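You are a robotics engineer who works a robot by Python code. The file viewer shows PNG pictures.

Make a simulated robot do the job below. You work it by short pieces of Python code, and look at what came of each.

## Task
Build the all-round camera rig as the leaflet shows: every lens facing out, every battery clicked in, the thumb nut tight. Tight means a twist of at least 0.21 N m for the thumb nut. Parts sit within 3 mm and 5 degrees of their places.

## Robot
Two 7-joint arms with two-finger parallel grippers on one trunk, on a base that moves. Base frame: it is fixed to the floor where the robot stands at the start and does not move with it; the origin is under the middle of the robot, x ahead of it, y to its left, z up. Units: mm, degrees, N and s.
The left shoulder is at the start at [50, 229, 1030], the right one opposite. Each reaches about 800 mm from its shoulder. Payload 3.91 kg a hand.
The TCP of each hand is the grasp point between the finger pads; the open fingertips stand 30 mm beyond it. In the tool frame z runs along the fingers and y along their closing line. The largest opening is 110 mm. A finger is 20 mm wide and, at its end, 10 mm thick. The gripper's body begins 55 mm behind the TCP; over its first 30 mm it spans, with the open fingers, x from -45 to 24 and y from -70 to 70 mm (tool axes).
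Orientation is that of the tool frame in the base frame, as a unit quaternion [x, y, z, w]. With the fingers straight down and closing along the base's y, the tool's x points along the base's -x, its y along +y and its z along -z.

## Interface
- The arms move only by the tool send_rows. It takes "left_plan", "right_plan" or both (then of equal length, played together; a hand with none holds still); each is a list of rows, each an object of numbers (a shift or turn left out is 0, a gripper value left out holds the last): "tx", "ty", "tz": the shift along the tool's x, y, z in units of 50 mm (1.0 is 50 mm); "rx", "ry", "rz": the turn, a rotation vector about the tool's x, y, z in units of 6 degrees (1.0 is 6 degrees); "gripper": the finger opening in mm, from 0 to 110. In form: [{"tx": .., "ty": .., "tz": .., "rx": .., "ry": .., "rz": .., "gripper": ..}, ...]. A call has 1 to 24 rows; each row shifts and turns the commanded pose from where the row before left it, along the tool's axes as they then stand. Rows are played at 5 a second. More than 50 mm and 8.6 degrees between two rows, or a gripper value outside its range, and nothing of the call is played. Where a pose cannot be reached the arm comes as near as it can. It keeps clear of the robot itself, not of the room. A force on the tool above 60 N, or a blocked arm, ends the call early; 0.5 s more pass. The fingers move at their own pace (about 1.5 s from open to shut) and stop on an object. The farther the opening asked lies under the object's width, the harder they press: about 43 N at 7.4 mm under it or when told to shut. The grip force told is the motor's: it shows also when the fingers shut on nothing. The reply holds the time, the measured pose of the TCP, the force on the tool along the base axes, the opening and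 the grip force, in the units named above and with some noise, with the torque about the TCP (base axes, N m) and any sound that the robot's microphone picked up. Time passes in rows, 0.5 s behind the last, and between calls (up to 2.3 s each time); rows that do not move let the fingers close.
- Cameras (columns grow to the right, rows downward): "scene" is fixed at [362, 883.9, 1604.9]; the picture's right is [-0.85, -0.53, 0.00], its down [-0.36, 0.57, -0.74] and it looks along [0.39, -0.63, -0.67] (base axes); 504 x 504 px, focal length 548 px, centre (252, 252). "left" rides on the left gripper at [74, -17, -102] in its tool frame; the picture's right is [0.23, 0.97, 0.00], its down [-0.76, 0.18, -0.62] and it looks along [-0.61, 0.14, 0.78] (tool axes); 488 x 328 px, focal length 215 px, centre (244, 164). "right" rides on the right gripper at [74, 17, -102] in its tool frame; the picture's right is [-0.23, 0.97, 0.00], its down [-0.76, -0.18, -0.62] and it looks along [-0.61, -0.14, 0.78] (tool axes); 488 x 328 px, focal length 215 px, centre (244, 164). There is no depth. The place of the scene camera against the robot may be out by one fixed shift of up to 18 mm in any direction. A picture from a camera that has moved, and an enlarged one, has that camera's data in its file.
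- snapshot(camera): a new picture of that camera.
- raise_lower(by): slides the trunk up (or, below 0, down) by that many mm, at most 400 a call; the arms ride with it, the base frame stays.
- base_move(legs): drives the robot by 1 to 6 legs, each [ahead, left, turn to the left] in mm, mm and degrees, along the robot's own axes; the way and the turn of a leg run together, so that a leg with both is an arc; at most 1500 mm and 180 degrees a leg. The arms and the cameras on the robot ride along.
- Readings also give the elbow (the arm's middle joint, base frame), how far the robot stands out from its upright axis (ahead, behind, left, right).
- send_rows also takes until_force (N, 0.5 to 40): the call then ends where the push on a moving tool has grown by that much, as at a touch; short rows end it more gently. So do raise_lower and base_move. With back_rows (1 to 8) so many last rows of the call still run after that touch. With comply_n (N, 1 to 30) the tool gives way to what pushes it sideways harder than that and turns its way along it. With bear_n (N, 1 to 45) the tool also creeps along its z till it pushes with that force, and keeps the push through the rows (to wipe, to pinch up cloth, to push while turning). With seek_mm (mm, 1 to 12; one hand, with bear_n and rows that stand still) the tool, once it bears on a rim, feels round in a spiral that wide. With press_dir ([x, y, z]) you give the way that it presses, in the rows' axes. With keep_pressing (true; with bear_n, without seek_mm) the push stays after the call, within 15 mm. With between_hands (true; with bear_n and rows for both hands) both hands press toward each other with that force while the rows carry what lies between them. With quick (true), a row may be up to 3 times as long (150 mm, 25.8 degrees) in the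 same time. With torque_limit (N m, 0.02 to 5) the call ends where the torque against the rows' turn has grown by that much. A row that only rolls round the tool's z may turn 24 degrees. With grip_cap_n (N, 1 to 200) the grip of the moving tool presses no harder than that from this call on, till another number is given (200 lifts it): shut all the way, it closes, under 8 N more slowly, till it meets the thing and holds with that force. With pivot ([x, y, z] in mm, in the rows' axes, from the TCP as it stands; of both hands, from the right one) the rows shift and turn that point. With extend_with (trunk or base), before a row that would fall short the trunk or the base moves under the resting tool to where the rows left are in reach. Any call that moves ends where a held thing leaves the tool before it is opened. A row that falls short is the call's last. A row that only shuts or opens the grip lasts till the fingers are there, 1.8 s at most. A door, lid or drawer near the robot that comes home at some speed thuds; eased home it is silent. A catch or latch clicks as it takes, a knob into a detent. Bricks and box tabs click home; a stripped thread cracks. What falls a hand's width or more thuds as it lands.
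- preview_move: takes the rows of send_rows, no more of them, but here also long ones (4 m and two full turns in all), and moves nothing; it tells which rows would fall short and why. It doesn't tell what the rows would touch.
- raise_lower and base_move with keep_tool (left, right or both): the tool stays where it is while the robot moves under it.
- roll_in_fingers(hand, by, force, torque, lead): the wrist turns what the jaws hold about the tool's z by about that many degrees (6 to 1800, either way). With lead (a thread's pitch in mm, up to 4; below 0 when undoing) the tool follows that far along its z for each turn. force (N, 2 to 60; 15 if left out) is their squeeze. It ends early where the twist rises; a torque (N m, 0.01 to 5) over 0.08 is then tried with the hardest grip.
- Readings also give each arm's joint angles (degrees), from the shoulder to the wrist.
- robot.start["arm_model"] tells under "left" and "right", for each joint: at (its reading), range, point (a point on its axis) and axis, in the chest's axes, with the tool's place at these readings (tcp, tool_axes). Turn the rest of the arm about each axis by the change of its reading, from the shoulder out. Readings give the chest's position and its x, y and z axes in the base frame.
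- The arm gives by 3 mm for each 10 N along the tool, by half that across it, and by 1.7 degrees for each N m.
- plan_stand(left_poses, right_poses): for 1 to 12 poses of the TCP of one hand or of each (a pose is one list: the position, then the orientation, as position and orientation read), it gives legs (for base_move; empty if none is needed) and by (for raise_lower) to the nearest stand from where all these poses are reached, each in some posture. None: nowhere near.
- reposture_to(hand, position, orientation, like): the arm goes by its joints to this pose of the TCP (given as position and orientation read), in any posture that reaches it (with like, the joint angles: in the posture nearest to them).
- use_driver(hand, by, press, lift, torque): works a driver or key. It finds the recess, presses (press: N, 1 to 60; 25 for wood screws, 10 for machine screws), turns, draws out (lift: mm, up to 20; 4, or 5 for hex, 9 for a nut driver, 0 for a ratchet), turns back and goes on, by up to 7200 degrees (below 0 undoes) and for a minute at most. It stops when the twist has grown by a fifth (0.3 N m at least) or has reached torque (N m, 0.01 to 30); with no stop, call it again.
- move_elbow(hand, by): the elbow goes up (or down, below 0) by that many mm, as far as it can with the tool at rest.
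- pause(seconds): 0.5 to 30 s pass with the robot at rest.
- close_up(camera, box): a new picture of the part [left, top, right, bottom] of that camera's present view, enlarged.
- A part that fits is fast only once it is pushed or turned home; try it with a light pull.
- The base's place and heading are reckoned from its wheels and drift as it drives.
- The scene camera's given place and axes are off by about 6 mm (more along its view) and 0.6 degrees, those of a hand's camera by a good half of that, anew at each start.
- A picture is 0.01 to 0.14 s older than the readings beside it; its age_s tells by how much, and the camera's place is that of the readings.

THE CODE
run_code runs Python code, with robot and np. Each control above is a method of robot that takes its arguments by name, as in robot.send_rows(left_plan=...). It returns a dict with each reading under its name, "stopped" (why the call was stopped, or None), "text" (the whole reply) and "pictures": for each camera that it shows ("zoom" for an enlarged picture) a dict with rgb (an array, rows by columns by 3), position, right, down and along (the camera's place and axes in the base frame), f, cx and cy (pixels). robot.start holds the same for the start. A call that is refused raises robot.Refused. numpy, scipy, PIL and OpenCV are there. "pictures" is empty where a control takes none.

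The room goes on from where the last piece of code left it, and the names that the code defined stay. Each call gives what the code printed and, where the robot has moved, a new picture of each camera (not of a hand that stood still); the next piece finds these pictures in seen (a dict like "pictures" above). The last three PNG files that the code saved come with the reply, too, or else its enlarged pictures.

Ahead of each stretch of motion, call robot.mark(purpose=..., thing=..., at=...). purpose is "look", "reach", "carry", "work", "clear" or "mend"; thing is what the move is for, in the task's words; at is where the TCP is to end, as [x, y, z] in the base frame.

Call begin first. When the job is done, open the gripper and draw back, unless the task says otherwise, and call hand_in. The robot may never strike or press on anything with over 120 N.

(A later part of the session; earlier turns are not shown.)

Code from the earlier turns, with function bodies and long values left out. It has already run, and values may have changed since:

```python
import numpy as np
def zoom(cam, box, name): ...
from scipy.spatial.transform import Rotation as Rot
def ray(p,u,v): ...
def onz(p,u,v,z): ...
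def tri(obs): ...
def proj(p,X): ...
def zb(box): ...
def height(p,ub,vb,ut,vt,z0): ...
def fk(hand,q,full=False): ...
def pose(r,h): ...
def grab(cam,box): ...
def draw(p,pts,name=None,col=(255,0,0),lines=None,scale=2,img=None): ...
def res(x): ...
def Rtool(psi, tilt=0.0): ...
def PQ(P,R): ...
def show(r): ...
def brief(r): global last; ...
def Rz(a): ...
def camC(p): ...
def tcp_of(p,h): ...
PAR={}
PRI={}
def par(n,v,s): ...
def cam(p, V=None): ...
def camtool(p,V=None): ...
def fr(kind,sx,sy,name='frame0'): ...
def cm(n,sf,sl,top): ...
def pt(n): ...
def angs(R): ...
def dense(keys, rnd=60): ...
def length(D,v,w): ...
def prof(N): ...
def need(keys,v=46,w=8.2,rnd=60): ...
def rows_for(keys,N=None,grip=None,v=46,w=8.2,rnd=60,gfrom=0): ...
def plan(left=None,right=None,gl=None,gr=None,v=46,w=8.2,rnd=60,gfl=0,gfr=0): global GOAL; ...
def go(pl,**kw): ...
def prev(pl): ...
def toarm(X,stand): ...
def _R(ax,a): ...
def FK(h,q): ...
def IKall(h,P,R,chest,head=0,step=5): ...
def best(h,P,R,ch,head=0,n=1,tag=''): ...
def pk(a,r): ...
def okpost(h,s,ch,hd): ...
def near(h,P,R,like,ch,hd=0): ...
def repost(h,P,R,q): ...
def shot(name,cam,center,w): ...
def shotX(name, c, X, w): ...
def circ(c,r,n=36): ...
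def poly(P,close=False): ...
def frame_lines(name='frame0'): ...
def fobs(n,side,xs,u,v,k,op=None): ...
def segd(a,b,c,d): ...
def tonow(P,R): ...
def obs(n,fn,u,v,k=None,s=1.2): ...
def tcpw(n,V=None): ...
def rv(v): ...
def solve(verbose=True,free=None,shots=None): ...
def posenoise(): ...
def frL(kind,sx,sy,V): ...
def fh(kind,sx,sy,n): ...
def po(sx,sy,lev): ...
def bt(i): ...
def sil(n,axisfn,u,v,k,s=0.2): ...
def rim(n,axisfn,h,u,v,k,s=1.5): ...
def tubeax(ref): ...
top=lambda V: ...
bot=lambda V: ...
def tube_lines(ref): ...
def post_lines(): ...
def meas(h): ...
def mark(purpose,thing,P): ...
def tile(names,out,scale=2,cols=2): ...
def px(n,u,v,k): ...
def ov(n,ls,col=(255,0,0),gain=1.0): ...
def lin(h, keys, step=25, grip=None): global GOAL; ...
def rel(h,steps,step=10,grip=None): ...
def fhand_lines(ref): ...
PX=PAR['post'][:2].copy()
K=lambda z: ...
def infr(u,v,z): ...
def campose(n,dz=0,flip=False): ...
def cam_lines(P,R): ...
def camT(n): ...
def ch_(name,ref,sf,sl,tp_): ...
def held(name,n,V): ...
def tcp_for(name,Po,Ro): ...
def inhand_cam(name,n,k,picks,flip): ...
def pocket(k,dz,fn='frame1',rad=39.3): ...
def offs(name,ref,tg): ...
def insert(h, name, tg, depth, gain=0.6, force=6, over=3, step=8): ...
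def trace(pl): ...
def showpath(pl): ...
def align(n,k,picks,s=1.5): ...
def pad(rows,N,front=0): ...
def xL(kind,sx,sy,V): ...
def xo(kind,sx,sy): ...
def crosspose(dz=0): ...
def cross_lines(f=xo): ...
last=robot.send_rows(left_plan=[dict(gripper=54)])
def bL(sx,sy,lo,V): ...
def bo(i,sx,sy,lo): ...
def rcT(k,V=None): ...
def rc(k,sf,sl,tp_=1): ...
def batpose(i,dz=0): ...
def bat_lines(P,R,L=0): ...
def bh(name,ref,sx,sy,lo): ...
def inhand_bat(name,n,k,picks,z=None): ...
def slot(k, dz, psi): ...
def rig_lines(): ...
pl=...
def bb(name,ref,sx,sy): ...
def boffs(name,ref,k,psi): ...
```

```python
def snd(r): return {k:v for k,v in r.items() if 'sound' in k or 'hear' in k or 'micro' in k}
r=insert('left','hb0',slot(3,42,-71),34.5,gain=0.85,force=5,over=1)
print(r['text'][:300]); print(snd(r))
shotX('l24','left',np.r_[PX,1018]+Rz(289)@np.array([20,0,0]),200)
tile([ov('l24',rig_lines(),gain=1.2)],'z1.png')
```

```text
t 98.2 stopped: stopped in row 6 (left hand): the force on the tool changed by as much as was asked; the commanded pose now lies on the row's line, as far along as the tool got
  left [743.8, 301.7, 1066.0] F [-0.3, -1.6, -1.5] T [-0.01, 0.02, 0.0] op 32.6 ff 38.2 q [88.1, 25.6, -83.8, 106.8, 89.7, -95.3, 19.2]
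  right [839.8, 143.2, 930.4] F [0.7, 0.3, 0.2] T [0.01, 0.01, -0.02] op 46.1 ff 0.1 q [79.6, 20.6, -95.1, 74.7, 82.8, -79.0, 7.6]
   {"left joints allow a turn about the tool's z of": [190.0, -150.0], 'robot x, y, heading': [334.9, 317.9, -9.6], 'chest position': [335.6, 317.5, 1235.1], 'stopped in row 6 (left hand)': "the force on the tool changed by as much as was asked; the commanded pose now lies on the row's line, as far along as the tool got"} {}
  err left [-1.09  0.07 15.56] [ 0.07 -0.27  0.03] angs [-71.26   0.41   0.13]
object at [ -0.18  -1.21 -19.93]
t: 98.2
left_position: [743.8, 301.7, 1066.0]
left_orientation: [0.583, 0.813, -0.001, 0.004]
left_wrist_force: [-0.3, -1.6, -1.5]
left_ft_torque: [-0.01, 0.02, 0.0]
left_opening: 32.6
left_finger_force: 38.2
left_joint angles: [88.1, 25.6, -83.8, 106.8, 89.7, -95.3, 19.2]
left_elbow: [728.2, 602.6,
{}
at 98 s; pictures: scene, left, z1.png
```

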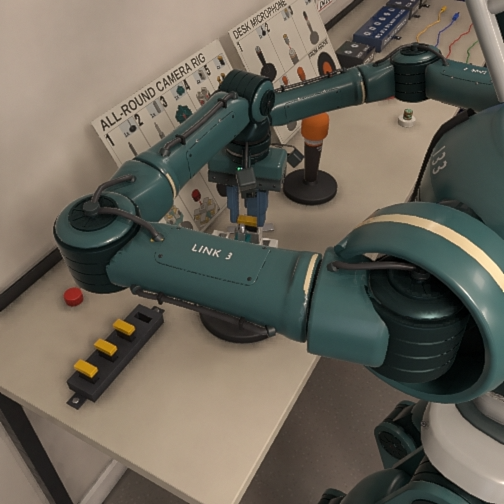

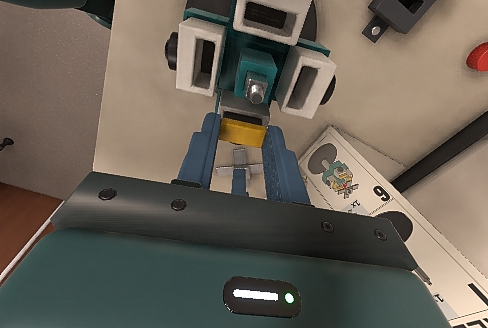

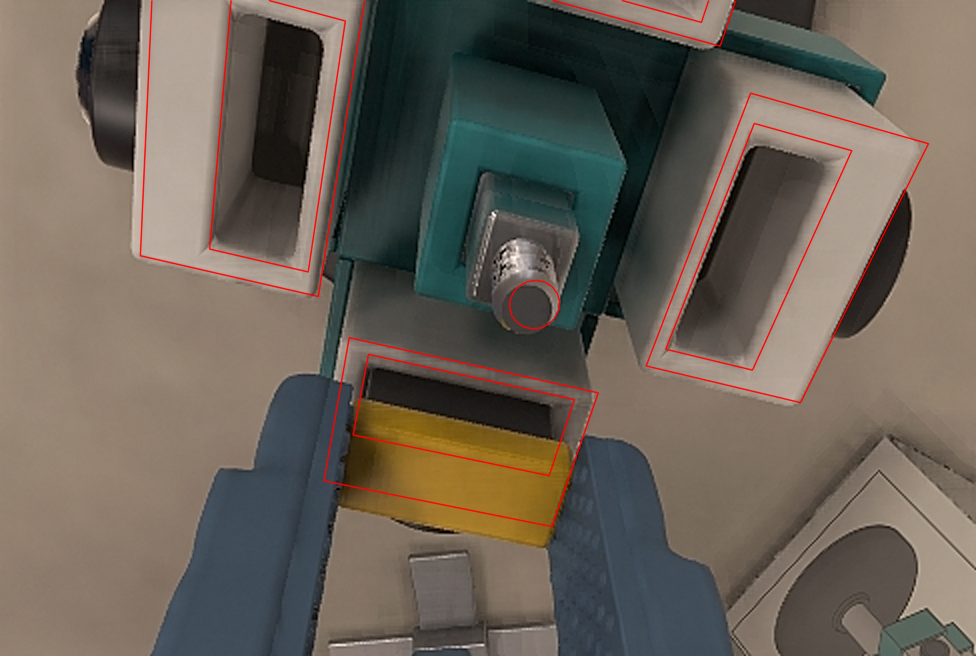

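```python
mark('work','battery',tcp_for('hb0',*slot(3,7.5,-71))[0])
r=go(rel('left',[[0,-0.2,-21]],step=3),until_force=22)
Pn,Rn=meas('left'); print('cap top over camera',(Pn+Rn@PAR['hb0'][:3])[2]-slot(3,0,-71)[0][2])
print(r['text'][-420:]); print(snd(r))
shotX('l25','left',np.r_[PX,1018]+Rz(289)@np.array([30,0,0]),130)
tile([ov('l25',bat_lines(*held('hb0','l25',PAR)),gain=1.2)],'z1.png')
```

```text
t 100.0 stopped: None
  left [745.9, 301.0, 1052.4] F [0.0, 2.6, 12.6] T [0.1, 0.07, 0.04] op 32.6 ff 38.2 q [86.6, 25.8, -84.6, 106.7, 87.9, -94.1, 18.9]
  right [839.7, 142.1, 929.6] F [0.0, -0.1, -0.3] T [-0.04, -0.04, 0.0] op 46.1 ff 0.1 q [79.6, 20.6, -95.1, 74.7, 82.8, -79.0, 7.6]
   {"left joints allow a turn about the tool's z of": [190.0, -150.0], 'robot x, y, heading': [334.9, 317.9, -9.6], 'chest position': [336.3, 319.4, 1235.2], 'heard': 'snap'} {}
  err left [ 1.61 -0.01  7.07] [-0.22 -0.07 -0.02] angs [-71.28   0.65   0.12]
cap top over camera 8.143489168425276
int angles: [79.6, 20.6, -95.1, 74.7, 82.8, -79.0, 7.6]
right_elbow: [622.0, -52.3, 1178.7]
left joints allow a turn about the tool's z of: [190.0, -150.0]
trunk travel left (down, up): [-455.0, 48.0]
robot x, y, heading: [334.9, 317.9, -9.6]
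stands out: [583.0, 295.0, 402.0, 384.0]
chest position: [336.3, 319.4, 1235.2]
chest axes: [[0.9862, -0.1656, 0.001], [0.1656, 0.9862, 0.0], [-0.0009, 0.0002, 1.0]]
heard: snap
{'heard': 'snap'}
at 100 s; pictures: scene, left, z1.png
```

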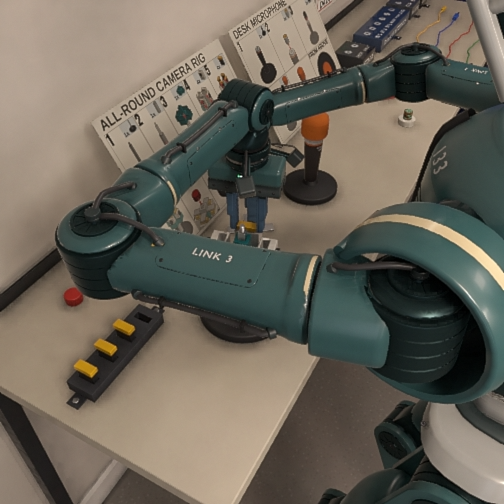

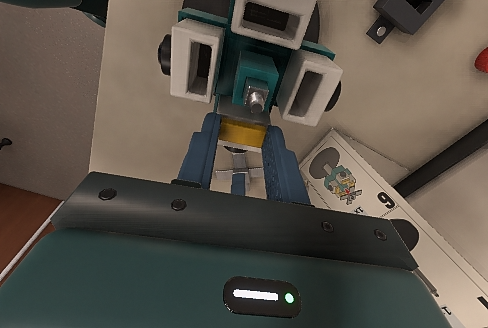

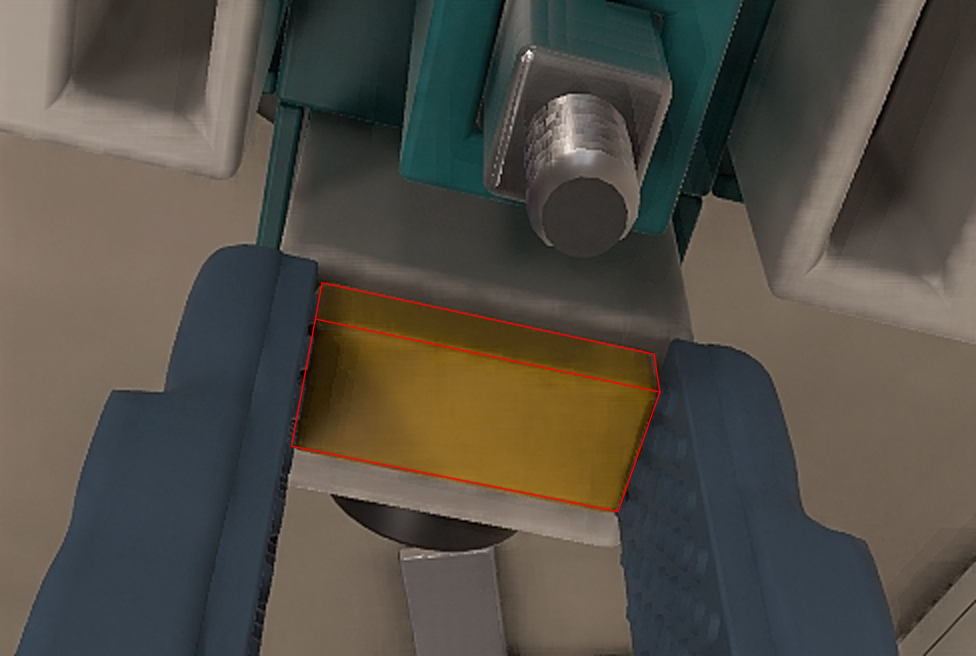

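```python
def letgo(h,up,op):
    global last
    last=robot.send_rows(**{h+'_plan':[dict(tz=-up/50),dict(gripper=op)] if up else [dict(gripper=op)]}); print(last['stopped'],last[h+'_position'],last[h+'_wrist_force'],last.get('heard'))
def to_battery(i,psi_mid):
    Pl0,Rl0=meas('left'); g=batpose(i,0.3); mark('reach','battery',g[0])
    pl=plan(left=[(np.r_[Pl0[:2],1112],Rl0),(np.r_[g[0][:2]+[-8,-10],1075],Rtool(psi_mid)),(g[0]+[0,0,35],g[1]),g],rnd=[20,60,20],v=40)
    r=go(pl)
    n='lb%d'%i; shot(n,'left',(246,112),120)
    tile([ov(n,bat_lines(np.r_[PAR['bat%d'%i][:2],PAR['batz'][0]],Rz(PAR['bat%d'%i][2])),gain=1.4)],'z1.png')
mark('clear','battery',meas('left')[0]+[0,0,60])
letgo('left',5.5,48)
to_battery(1,-84)
```

```text
None [745.7, 303.1, 1052.5] [0.5, -0.2, -0.1] None
t 103.8 stopped: None
  left [855.0, 500.5, 932.3] F [0.3, 0.4, -0.2] T [-0.03, -0.02, -0.02] op 48.0 ff 0.0 q [73.3, 50.3, -87.2, 92.9, 79.1, -81.0, -33.9]
  right [840.3, 143.7, 930.0] F [0.3, -0.1, 0.1] T [0.02, 0.02, 0.01] op 46.1 ff 0.0 q [79.5, 20.6, -95.1, 74.7, 82.8, -78.9, 7.6]
   {"left joints allow a turn about the tool's z of": [140.0, -210.0], 'robot x, y, heading': [334.9, 317.9, -9.6], 'chest position': [336.5, 317.1, 1235.6]} {}
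  err left [-2.12 -4.   -0.4 ] [0.12 0.46 0.26] angs [-86.58  -0.15  -0.45]
at 104 s; pictures: scene, left, z1.png
```

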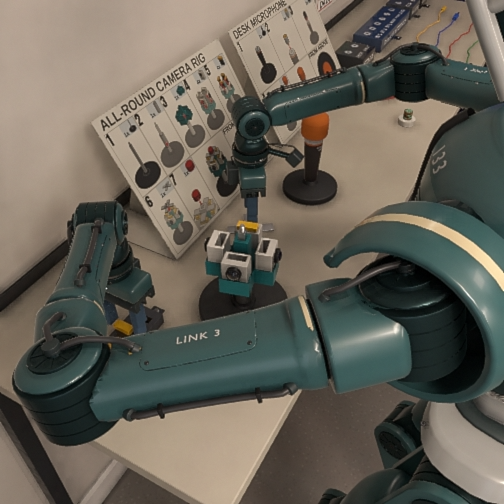

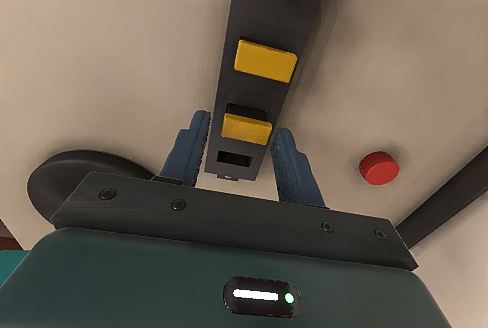

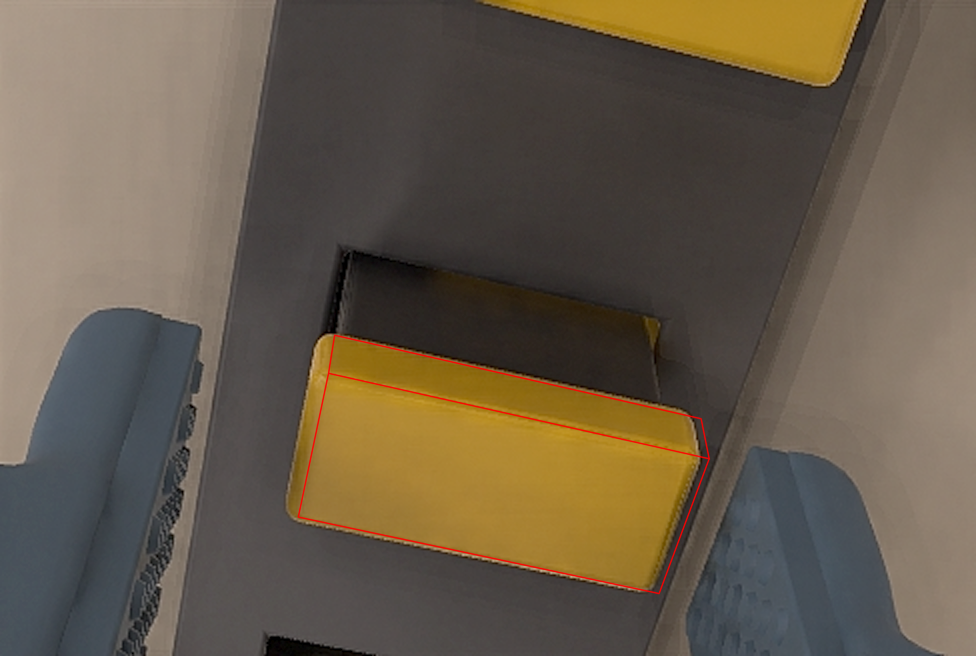

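```python
for sx,sy,lo,u,v in [(-1,-1,0,313,374),(-1,1,0,700,458),(1,1,0,648,593),(1,-1,0,287,517),(-1,-1,1,322,333),(-1,1,1,690,412)]: obs('lb1',bo(1,sx,sy,lo),u,v,0,s=2)
posenoise(); e='e_left_%s'%last['t']; solve([e],free=[e],shots=['lb1'])
Pn,Rn=meas('left'); g=batpose(1,0.3); d=(g[0]-Pn); print(d)
t=Rn.T@d*0.8/50
r=brief(robot.send_rows(left_plan=[dict(tx=float(t[0]),ty=float(t[1]),tz=float(t[2])),dict(tx=0.0),dict(gripper=24)]))
shot('l26','left',(246,122),100)
par('hb1',[0.5,0,24,0,0,0,0],[2,.25,1,.4,1,.4,1e-3])
tile([ov('l26',bat_lines(*held('hb1','l26',PAR)),gain=1.4)],'z1.png')
```

```text
e_left_103.8 [ 0.95  0.1  -0.17 -0.   -0.02 -0.02] +- [0.17 0.31 0.54 0.12 0.12 0.12]
rms lb1:0.5/1.3
[1.48 3.91 0.62]
t 105.0 stopped: None
  left [857.0, 505.0, 934.6] F [-0.1, 0.3, 0.0] T [-0.01, 0.01, -0.02] op 32.9 ff 38.4 q [73.4, 50.8, -86.9, 92.9, 79.3, -81.1, -34.5]
  right [840.3, 143.8, 929.9] F [-0.5, 0.6, 1.0] T [0.03, 0.02, -0.03] op 46.1 ff 0.1 q [79.5, 20.6, -95.1, 74.7, 82.8, -78.9, 7.6]
   {"left joints allow a turn about the tool's z of": [130.0, -210.0], 'robot x, y, heading': [334.9, 317.9, -9.6], 'chest position': [336.5, 317.1, 1235.6]} {'left_mean force': [0.25, 0.0, 0.19], 'right_mean force': [0.03, -0.06, 0.07]}
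at 105 s; pictures: scene, left, z1.png
```

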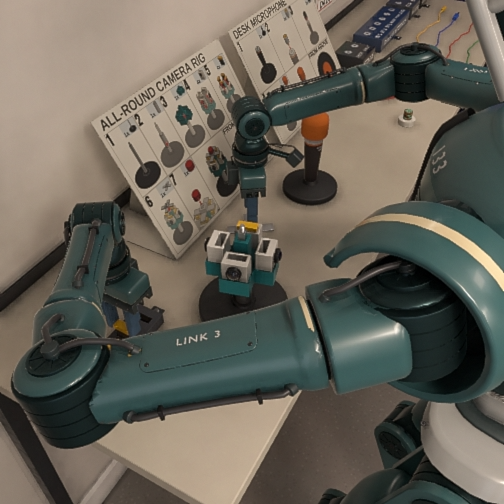

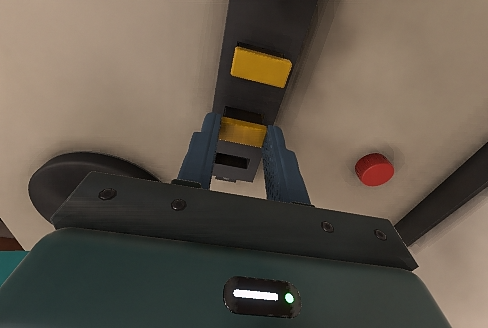

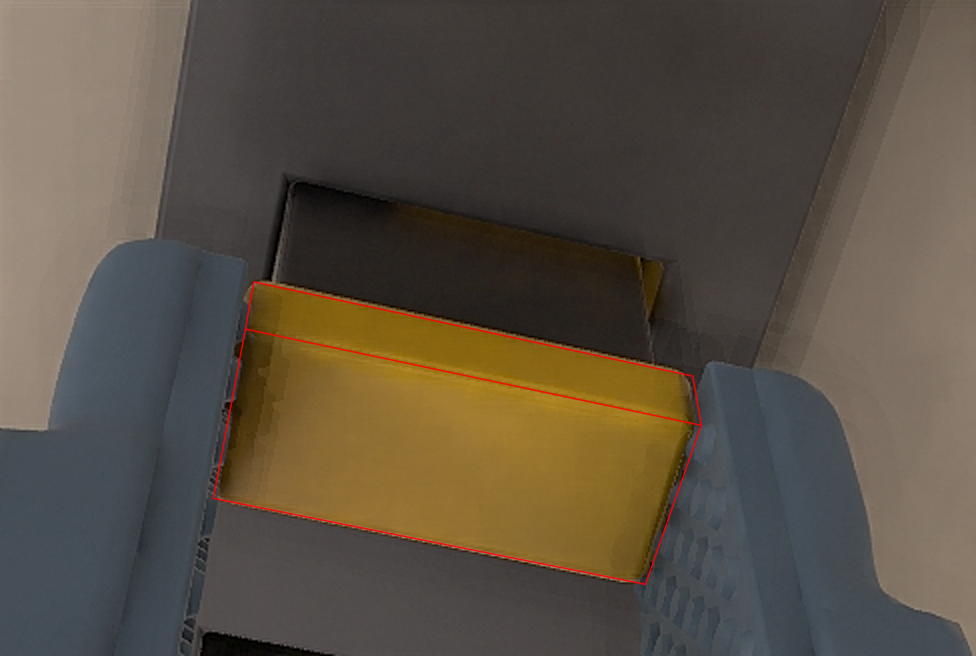

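```python
LASTR={'left':batpose(1)[1]}
def start(h):
    P,R=meas(h)
    if h in LASTR and Rot.from_matrix(LASTR[h].T@R).magnitude()<np.radians(1.5): R=Rot.from_matrix([R,LASTR[h]]).mean().as_matrix()
    return P,R
def plan(left=None,right=None,gl=None,gr=None,v=46,w=8.2,rnd=60,gfl=0,gfr=0):
    K={h:[start(h)]+k for h,k in (('left',left),('right',right)) if k}
    N=max(need(k,v,w,rnd) for k in K.values())
    global GOAL; GOAL={h:k[-1] for h,k in K.items()}
    return {h+'_plan':rows_for(k,N,gl if h=='left' else gr,v,w,rnd,gfl if h=='left' else gfr) for h,k in K.items()}
_go=go
def go(pl,**kw):
    r=_go(pl,**kw)
    for h in GOAL: LASTR[h]=GOAL[h][1]
    return r
inhand_bat('hb1','l26',0,[(-1,-1,1,252,281),(-1,1,1,686,375),(-1,1,0,692,422),(1,1,0,639,583),(1,-1,0,219,496)])
def carry_bat(name,k,psi,via):
    Pl0,Rl0=meas('left'); hv=tcp_for(name,*slot(k,42+7,psi)); mark('carry','battery',tcp_for(name,*slot(k,8,psi))[0])
    pl=plan(left=[(Pl0+[0,0,45],Rl0)]+via(hv)+[hv],rnd=[15,80,18],v=40)
    showpath(pl); r=go(pl)
    n='lh%d'%k; shotX(n,'left',rcT(k)[0]+[0,0,58],200); shot(n+'b','left',(246,108),110)
    tile([ov(n,rig_lines(),gain=1.2),ov(n+'b',bat_lines(*held(name,n,PAR),42)+rig_lines(),gain=1.5)],'z1.png')
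carry_bat('hb1',0,-161,lambda hv:[(np.array([825,450,1105.]),Rtool(-120)),(np.r_[hv[0][:2]+[3,2],1120],hv[1])])
```

```text
hb1 [-0.35 -0.02 25.61  0.   -0.07 -0.01  0.  ] +- [0.48 0.19 0.78 0.38 0.97 0.35 0.  ]
rms l26:0.4/1.0
0 l [855 509 934] -87 
1 l [856 509 949] -86 
2 l [855 507 980] -88 
3 l [ 848  493 1012] -95 
4 l [ 841  479 1042] -103 
5 l [ 833  465 1068] -111 
6 l [ 825  449 1087] -119 
7 l [ 816  432 1101] -127 
8 l [ 806  414 1109] -135 
9 l [ 796  396 1113] -143 
10 l [ 786  377 1116] -151 
11 l [ 776  360 1118] -158 
12 l [ 770  350 1105] -162 
13 l [ 768  349 1093] -162 
t 108.0 stopped: None
  left [767.3, 349.3, 1092.7] F [0.7, 0.2, -0.4] T [0.03, 0.0, -0.03] op 32.9 ff 38.7 q [88.9, 33.2, -80.3, 107.5, 91.7, -98.9, -78.1]
  right [840.3, 143.9, 930.0] F [0.0, -0.6, -0.9] T [0.03, 0.0, 0.01] op 46.1 ff 0.0 q [79.4, 20.5, -95.2, 74.6, 82.7, -78.8, 7.6]
   {"left joints allow a turn about the tool's z of": [90.0, -250.0], 'robot x, y, heading': [334.9, 317.9, -9.6], 'chest position': [336.8, 317.7, 1236.1]} {}
  err left [-1.67  3.04 -0.35] [-0.07 -0.15 -0.11] angs [-162.     -0.19    0.11]
at 108 s; pictures: scene, left, z1.png
```

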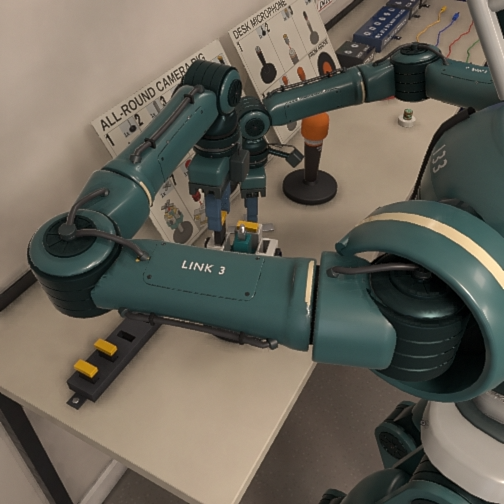

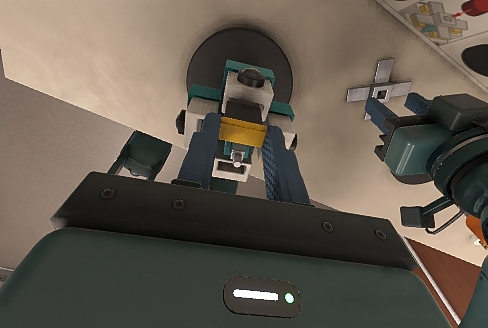

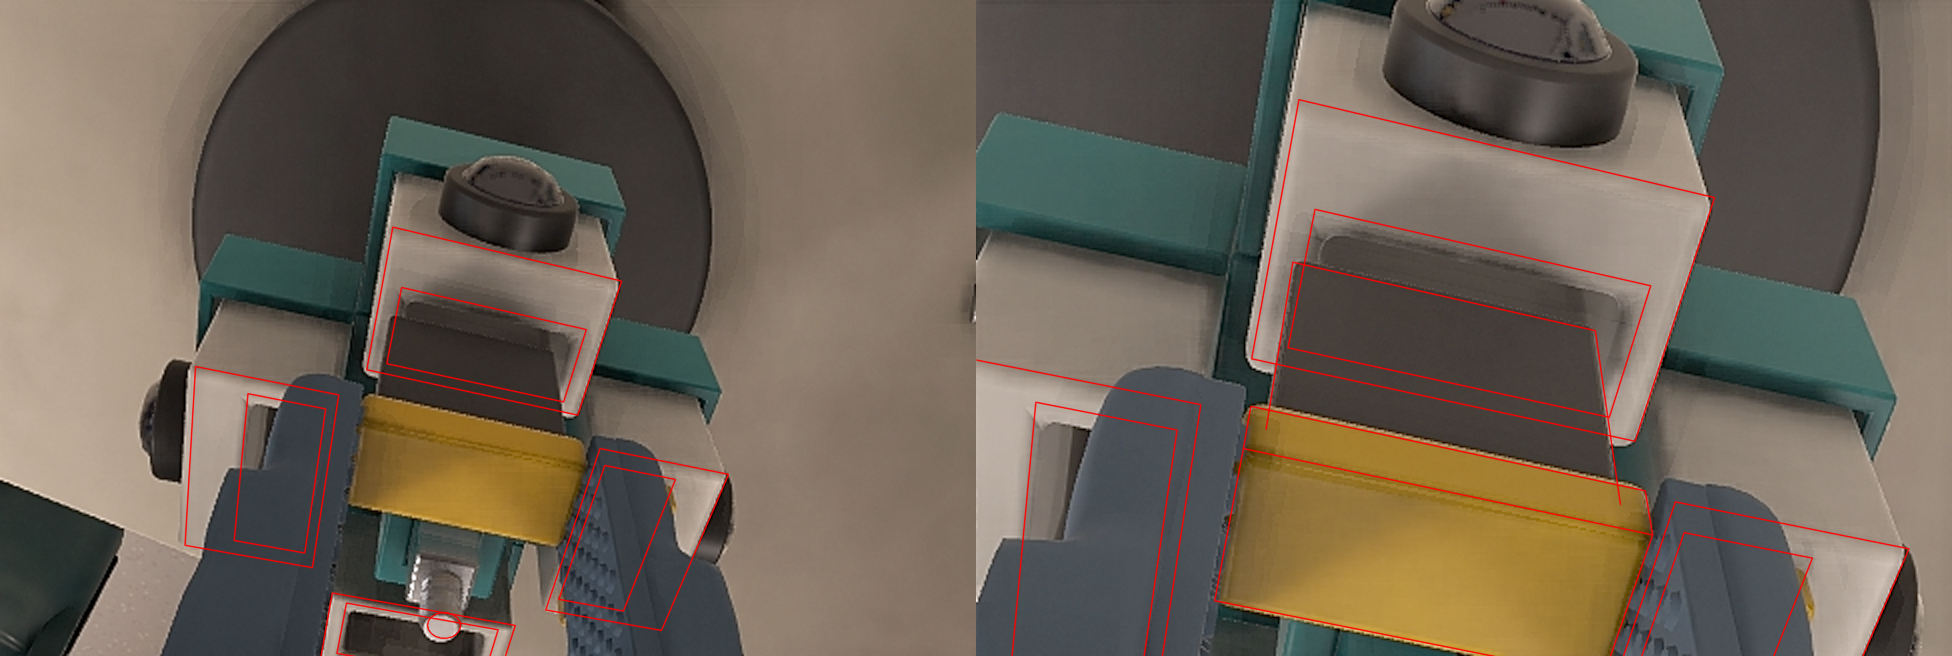

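```python
def balign(name,k,psi,picks):
    n='lh%d'%k
    for suffix,kk,sf,sl,u,v in picks: obs(n+suffix,rc(kk,sf,sl),u,v,1 if suffix else 0,s=1.5 if kk==k else 4)
    posenoise(); e='e_left_%s'%last['t']; PRI[e]=(PRI[e][0],np.array([1.2,1.2,.8,.15,.15,.5]))
    solve([e],free=[e],shots=[n,n+'b']); boffs(name,n,k,psi)
def press_bat(name,k,psi,gain=0.8):
    tg=slot(k,42,psi); Pn,Rn=meas('left'); P1,R1=tcp_for(name,*tg); e=(Pn-P1)*[1,1,0]*(1-gain)
    r=go(lin('left',[(np.r_[P1[:2],Pn[2]-3]+e,R1),(P1+e-[0,0,12],R1)],step=5),until_force=5)
    Pn,Rn=meas('left'); d=tg[1].T@(Pn+Rn@PAR[name][:3]-tg[0]); print('tip at',d)
    if r['stopped'] and d[2]>-6: return
    mark('work','battery',P1-[0,0,34])
    r=go(rel('left',[[0,0,-(34+7+d[2])]],step=4),until_force=24)
    Pn,Rn=meas('left'); print('cap top over camera',(Pn+Rn@PAR[name][:3])[2]-slot(k,0,psi)[0][2],'heard',r.get('heard'))
balign('hb1',0,-161,[('b',0,1,1,1290,106),('b',0,1,-1,1711,201),('b',0,-1,-1,1632,446),('b',0,-1,1,1246,366),('',1,1,-1,190,364),('',3,1,1,727,474)])
press_bat('hb1',0,-161)
```

```text
e_left_108.0 [ 0.53 -0.21 -0.58 -0.01 -0.01 -0.26] +- [0.31 0.27 0.63 0.15 0.15 0.29]
rms lh0b:0.4/0.8 lh0:0.4/0.8
tip offset [ 0.58 -2.86  5.67] rot [ 0.09  0.11 -0.41]
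t 109.3 stopped: None
  left [768.6, 345.1, 1075.4] F [0.1, -0.2, 1.1] T [0.04, 0.03, 0.02] op 32.9 ff 39.1 q [87.2, 32.7, -81.3, 107.0, 89.7, -97.4, -77.9]
  right [840.2, 143.8, 930.0] F [-0.4, 0.2, -0.8] T [-0.02, 0.02, 0.03] op 46.1 ff 0.0 q [79.4, 20.5, -95.2, 74.6, 82.7, -78.8, 7.6]
   {"left joints allow a turn about the tool's z of": [90.0, -250.0], 'robot x, y, heading': [334.9, 317.9, -9.6], 'chest position': [336.6, 317.7, 1236.1]} {}
  err left [ 1.42 -1.21  1.56] [-0.07 -0.02  0.32] angs [-161.56   -0.07    0.08]
tip at [ -0.83   1.04 -10.44]
t 111.2 stopped: None
  left [769.4, 345.3, 1053.1] F [-2.9, 0.3, 18.1] T [0.15, 0.23, 0.03] op 32.9 ff 38.3 q [84.6, 32.9, -82.7, 107.1, 86.9, -95.4, -78.3]
  right [839.7, 142.9, 929.7] F [0.0, 0.0, 0.5] T [-0.02, 0.0, -0.04] op 46.1 ff 0.1 q [79.4, 20.5, -95.2, 74.6, 82.7, -78.8, 7.6]
   {"left joints allow a turn about the tool's z of": [90.0, -250.0], 'robot x, y, heading': [334.9, 317.9, -9.6], 'chest position': [335.0, 318.2, 1236.6], 'heard': 'snap'} {}
  err left [-0.58 -0.29  7.91] [-0.02 -0.03  0.05] angs [-161.51   -0.09    0.1 ]
cap top over camera 8.911801256546596 heard snap
at 111 s; pictures: scene, left
```

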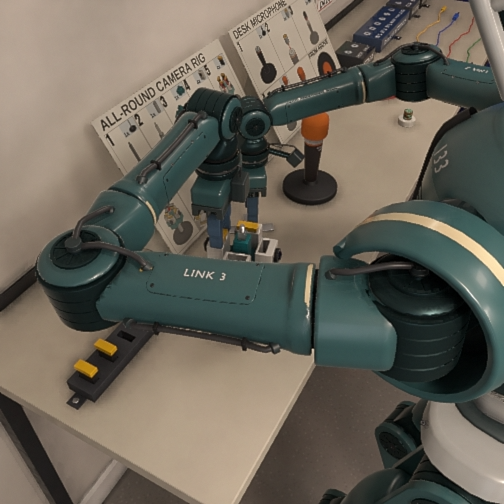

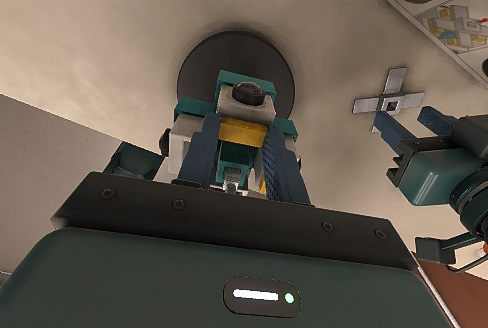

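```python
mark('clear','battery',meas('left')[0]+[0,0,60])
letgo('left',6.5,48)
to_battery(2,-100)
```

```text
None [769.3, 344.7, 1050.6] [1.0, 0.2, 0.0] None
t 115.2 stopped: None
  left [854.9, 550.4, 933.3] F [-0.1, -0.3, 0.4] T [-0.03, 0.0, -0.01] op 47.9 ff 0.0 q [72.2, 57.2, -85.1, 94.3, 79.5, -80.8, -40.1]
  right [840.0, 143.2, 930.4] F [-0.9, -0.2, 0.5] T [0.0, 0.0, -0.02] op 46.1 ff 0.0 q [80.0, 20.8, -94.9, 75.1, 83.1, -79.5, 7.7]
   {"left joints allow a turn about the tool's z of": [130.0, -210.0], 'robot x, y, heading': [334.9, 317.9, -9.6], 'chest position': [336.3, 317.6, 1229.8]} {}
  err left [ 0.5   0.15 -0.78] [ 0.18  0.01 -0.01] angs [-87.02  -0.18   0.  ]
at 115 s; pictures: scene, left, z1.png
```

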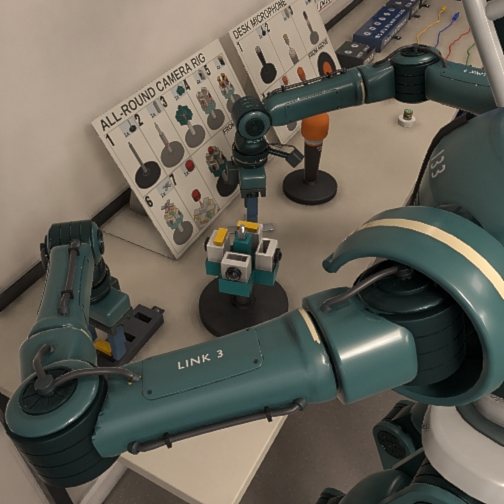

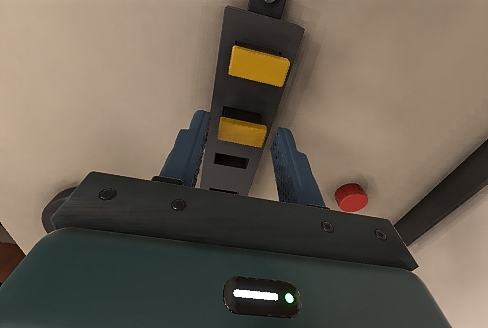

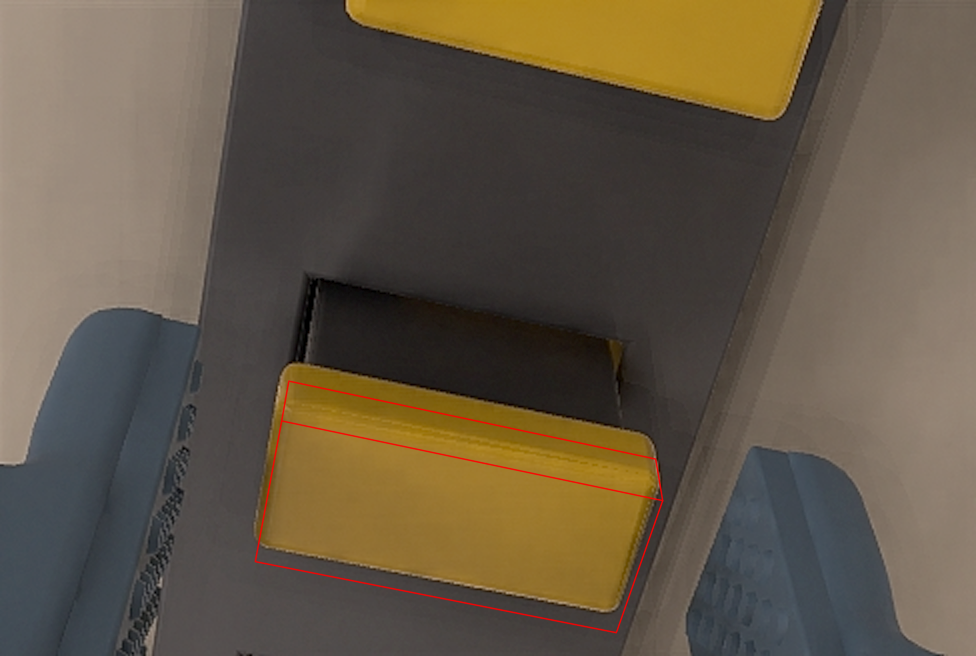

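```python
r=brief(robot.send_rows(left_plan=[dict(gripper=24)]))
par('hb2',[0.6,0,25.3,0,0,0,0],[2,.3,1,.4,1,.4,1e-3])
carry_bat('hb2',2,-161,lambda hv:[(np.array([800,480,1125.]),Rtool(-115)),(np.r_[hv[0][:2]+[-3,2],1138],hv[1])])
```

```text
t 115.7 stopped: None
  left [854.2, 549.6, 932.5] F [-0.4, 0.5, 0.2] T [-0.03, -0.01, -0.03] op 32.6 ff 38.9 q [72.2, 57.3, -85.1, 94.5, 79.4, -80.8, -39.9]
  right [839.9, 143.3, 930.3] F [0.5, 0.1, 0.7] T [-0.02, -0.03, -0.02] op 46.1 ff 0.1 q [80.0, 20.7, -94.9, 75.1, 83.1, -79.4, 7.7]
   {"left joints allow a turn about the tool's z of": [130.0, -210.0], 'robot x, y, heading': [334.9, 317.9, -9.6], 'chest position': [336.2, 317.6, 1229.7]} {'left_mean force': [0.13, 0.17, -0.19], 'right_mean force': [0.12, 0.01, 0.15]}
0 l [853 553 932] -87 
1 l [853 553 948] -87 
2 l [851 551 979] -88 
3 l [ 840  536 1012] -94 
4 l [ 828  519 1045] -100 
5 l [ 816  502 1077] -107 
6 l [ 800  479 1103] -114 
7 l [ 783  455 1119] -122 
8 l [ 766  430 1128] -130 
9 l [ 748  404 1131] -138 
10 l [ 730  378 1133] -146 
11 l [ 713  352 1136] -154 
12 l [ 697  328 1128] -161 
13 l [ 698  326 1104] -161 
14 l [ 699  326 1092] -161 
t 118.9 stopped: None
  left [699.1, 322.8, 1093.4] F [-0.6, 0.3, 0.0] T [0.0, -0.01, 0.0] op 32.6 ff 38.5 q [92.2, 28.9, -81.7, 117.2, 96.0, -97.7, -63.1]
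  right [839.9, 143.3, 930.4] F [0.1, -0.5, 0.2] T [-0.03, -0.02, 0.0] op 46.1 ff 0.0 q [80.1, 20.8, -94.9, 75.2, 83.2, -79.5, 7.8]
   {"left joints allow a turn about the tool's z of": [110.0, -240.0], 'robot x, y, heading': [334.9, 317.9, -9.6], 'chest position': [336.2, 317.9, 1228.8]} {}
  err left [-1.31  0.61  0.94] [ 0.26 -0.    0.04] angs [-161.42   -0.08   -0.25]
at 119 s; pictures: scene, left, z1.png
```

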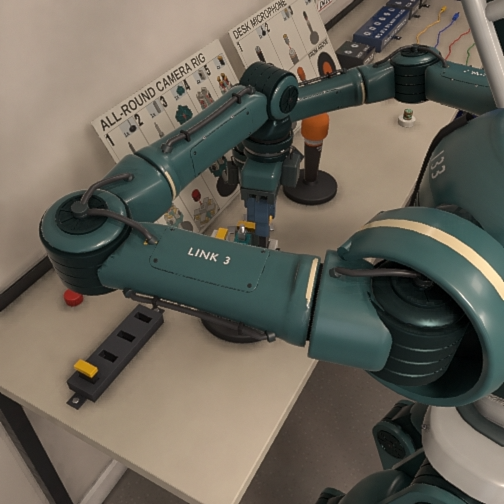

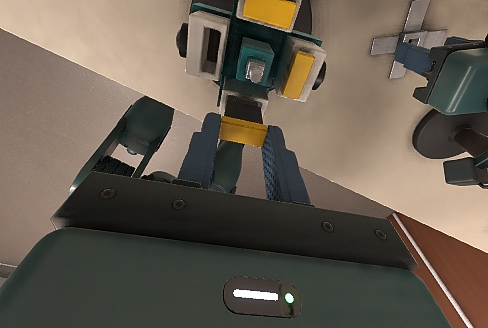

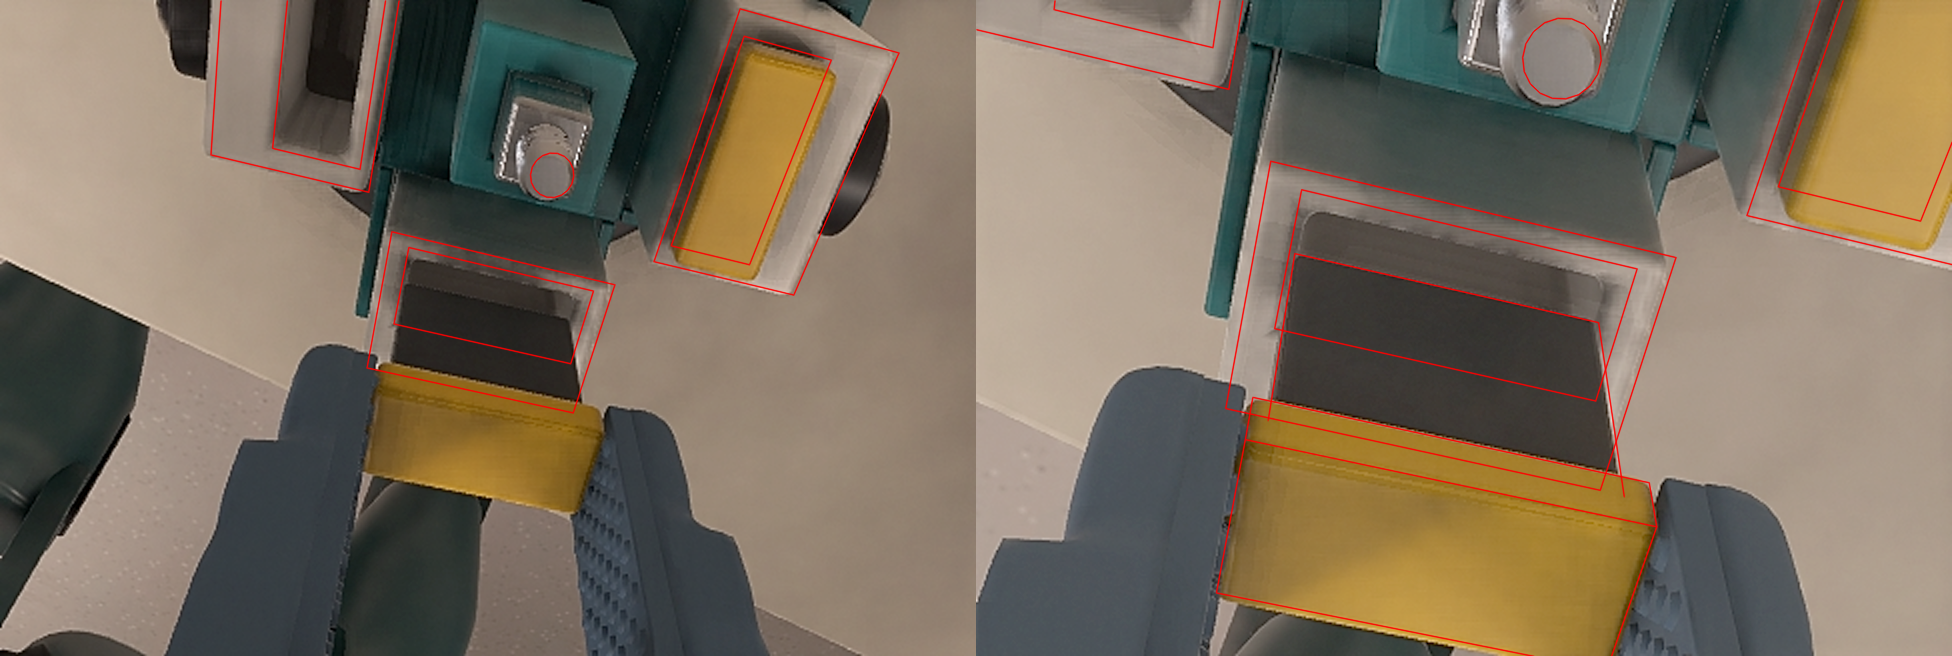

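```python
PAR['hb2']=np.array([0.5,0,24.8,0,0,0,0.])
balign('hb2',2,-161,[('b',2,-1,-1,1262,166),('b',2,-1,1,1667,260),('',1,1,1,205,156),('',1,-1,1,366,193),('',3,1,-1,790,296),('',3,1,1,896,57)])
press_bat('hb2',2,-161,gain=0.65)
```

```text
e_left_118.9 [ 0.7  -0.44 -0.09 -0.01 -0.01 -0.06] +- [0.33 0.31 0.68 0.15 0.15 0.34]
rms lh2b:0.2/0.3 lh2:0.2/0.4
tip offset [ 0.6  -0.87  8.22] rot [-0.25  0.14  0.06]
t 120.2 stopped: None
  left [699.8, 323.6, 1073.9] F [0.9, 0.3, 1.1] T [0.03, -0.01, -0.02] op 32.6 ff 38.4 q [89.8, 29.6, -83.0, 117.8, 93.1, -95.6, -63.6]
  right [839.8, 143.3, 930.4] F [-0.3, -0.4, 0.3] T [-0.01, -0.01, -0.01] op 46.1 ff 0.1 q [80.1, 20.8, -94.9, 75.2, 83.2, -79.5, 7.8]
   {"left joints allow a turn about the tool's z of": [100.0, -230.0], 'robot x, y, heading': [334.9, 317.9, -9.6], 'chest position': [336.1, 318.0, 1228.8]} {}
  err left [0.19 0.5  0.41] [-0.58  0.17  0.03] angs [-161.43    0.35    0.5 ]
tip at [  0.08  -0.4  -11.6 ]
t 122.1 stopped: None
  left [700.0, 323.5, 1051.3] F [-0.6, -1.0, 19.5] T [0.1, 0.05, 0.01] op 32.6 ff 38.6 q [87.3, 29.9, -84.9, 118.2, 89.6, -93.8, -63.8]
  right [839.6, 144.0, 930.5] F [-0.9, 0.4, 0.1] T [0.0, -0.03, 0.03] op 46.1 ff 0.0 q [80.1, 20.8, -94.9, 75.1, 83.1, -79.5, 7.8]
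   {"left joints allow a turn about the tool's z of": [100.0, -230.0], 'robot x, y, heading': [334.9, 317.9, -9.6], 'chest position': [335.1, 317.2, 1229.3], 'heard': 'snap'} {}
  err left [-0.4   0.23  7.2 ] [-0.03 -0.23 -0.01] angs [-161.44    0.13    0.6 ]
cap top over camera 8.201150819102395 heard snap
at 122 s; pictures: scene, left
```

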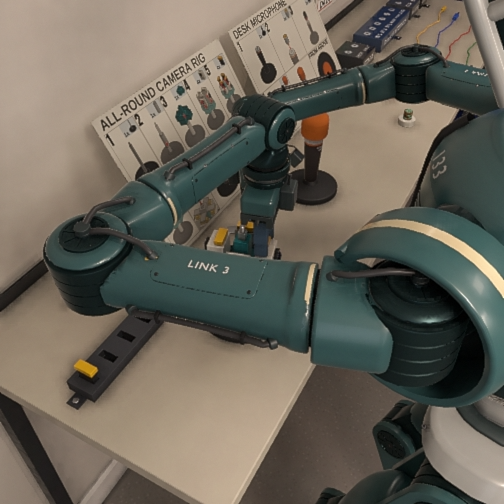

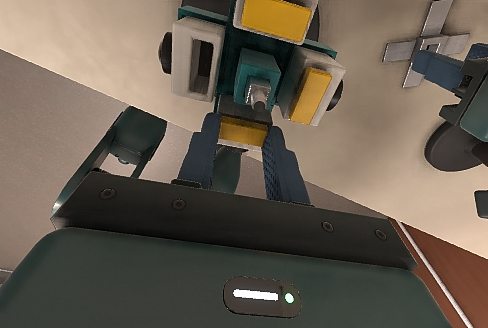

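```python
mark('clear','battery',meas('left')[0]+[0,0,60])
letgo('left',6.5,48)
to_battery(3,-100)
```

```text
None [701.1, 323.3, 1049.9] [-1.0, 1.1, 0.2] None
t 126.2 stopped: None
  left [850.4, 596.0, 933.0] F [1.3, -0.2, -0.4] T [-0.01, 0.03, -0.04] op 47.8 ff 0.1 q [72.8, 63.2, -87.0, 94.0, 81.4, -78.4, -46.0]
  right [840.7, 142.7, 930.6] F [0.2, -0.1, 0.1] T [-0.02, -0.01, -0.04] op 46.1 ff 0.2 q [79.8, 20.7, -95.0, 74.9, 83.0, -79.2, 7.7]
   {"left joints allow a turn about the tool's z of": [120.0, -220.0], 'robot x, y, heading': [334.9, 317.9, -9.6], 'chest position': [336.6, 317.2, 1232.2]} {}
  err left [-0.95 -0.36  0.33] [ 0.04  0.04 -0.22] angs [-87.08  -0.05  -0.04]
at 126 s; pictures: scene, left, z1.png
```

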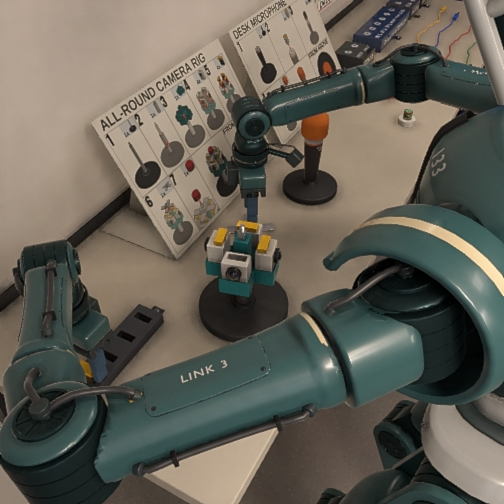

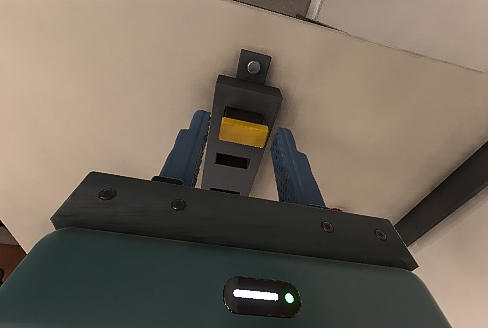

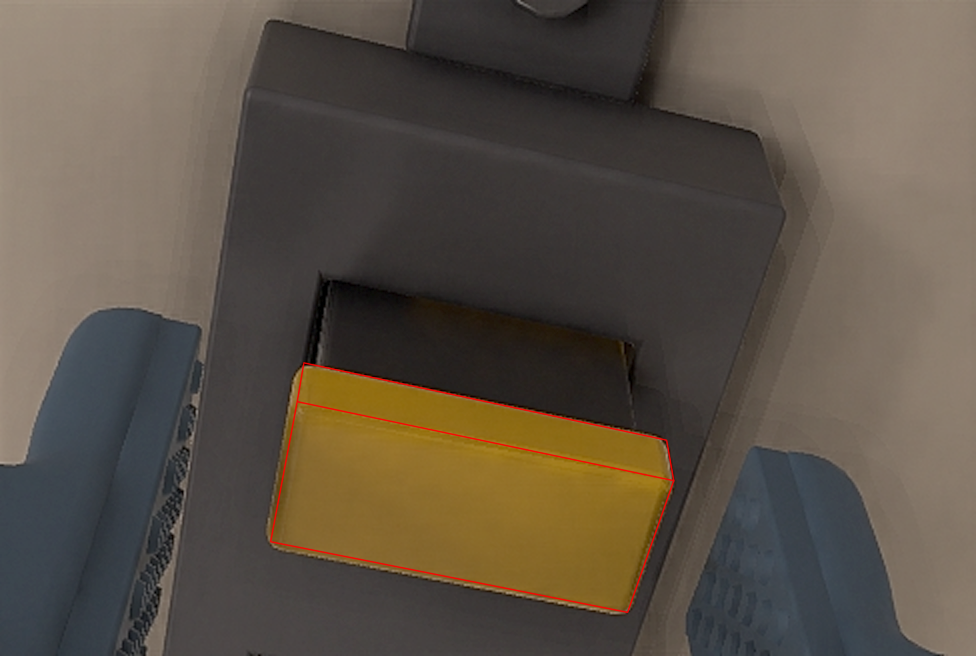

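```python
r=brief(robot.send_rows(left_plan=[dict(gripper=24)]))
par('hb3',[0.5,0,24.4,0,0,0,0],[2,.3,1,.4,1,.4,1e-3])
carry_bat('hb3',1,-71,lambda hv:[(np.array([800,520,1105.]),Rtool(-80)),(np.r_[hv[0][:2]+[1,3],1118],hv[1])])
```

```text
t 127.0 stopped: None
  left [850.5, 596.3, 933.9] F [0.5, 0.2, 0.5] T [0.01, -0.02, 0.03] op 32.7 ff 38.4 q [72.9, 63.2, -86.9, 94.1, 81.4, -78.5, -46.0]
  right [840.7, 142.7, 930.5] F [-0.5, 0.2, -0.4] T [-0.01, 0.03, -0.01] op 46.1 ff 0.0 q [79.8, 20.7, -95.0, 74.9, 83.0, -79.2, 7.7]
   {"left joints allow a turn about the tool's z of": [120.0, -220.0], 'robot x, y, heading': [334.9, 317.9, -9.6], 'chest position': [336.6, 317.2, 1232.2]} {'left_mean force': [0.09, -0.07, -0.15], 'right_mean force': [0.29, -0.4, -0.04]}
0 l [849 600 933] -87 
1 l [849 600 948] -87 
2 l [847 597 978] -87 
3 l [ 837  580 1009] -85 
4 l [ 825  561 1040] -84 
5 l [ 812  540 1068] -82 
6 l [ 797  513 1090] -80 
7 l [ 780  483 1105] -78 
8 l [ 763  450 1111] -76 
9 l [ 746  417 1114] -74 
10 l [ 729  386 1117] -72 
11 l [ 722  372 1103] -71 
12 l [ 722  370 1091] -71 
t 129.8 stopped: None
  left [724.7, 366.8, 1091.3] F [-0.4, 0.7, -0.4] T [0.0, 0.0, -0.01] op 32.7 ff 38.9 q [93.8, 37.6, -83.0, 117.6, 97.0, -96.8, 19.0]
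  right [840.7, 142.8, 930.5] F [0.2, 0.3, -0.3] T [0.01, 0.01, -0.02] op 46.1 ff 0.0 q [80.5, 20.9, -94.7, 75.5, 83.4, -80.0, 7.9]
   {"left joints allow a turn about the tool's z of": [190.0, -150.0], 'robot x, y, heading': [334.9, 317.9, -9.6], 'chest position': [336.2, 318.6, 1224.6]} {}
  err left [ 1.02 -0.56  0.04] [-0.02 -0.08 -0.01] angs [-71.13   0.04   0.07]
at 130 s; pictures: scene, left, z1.png
```

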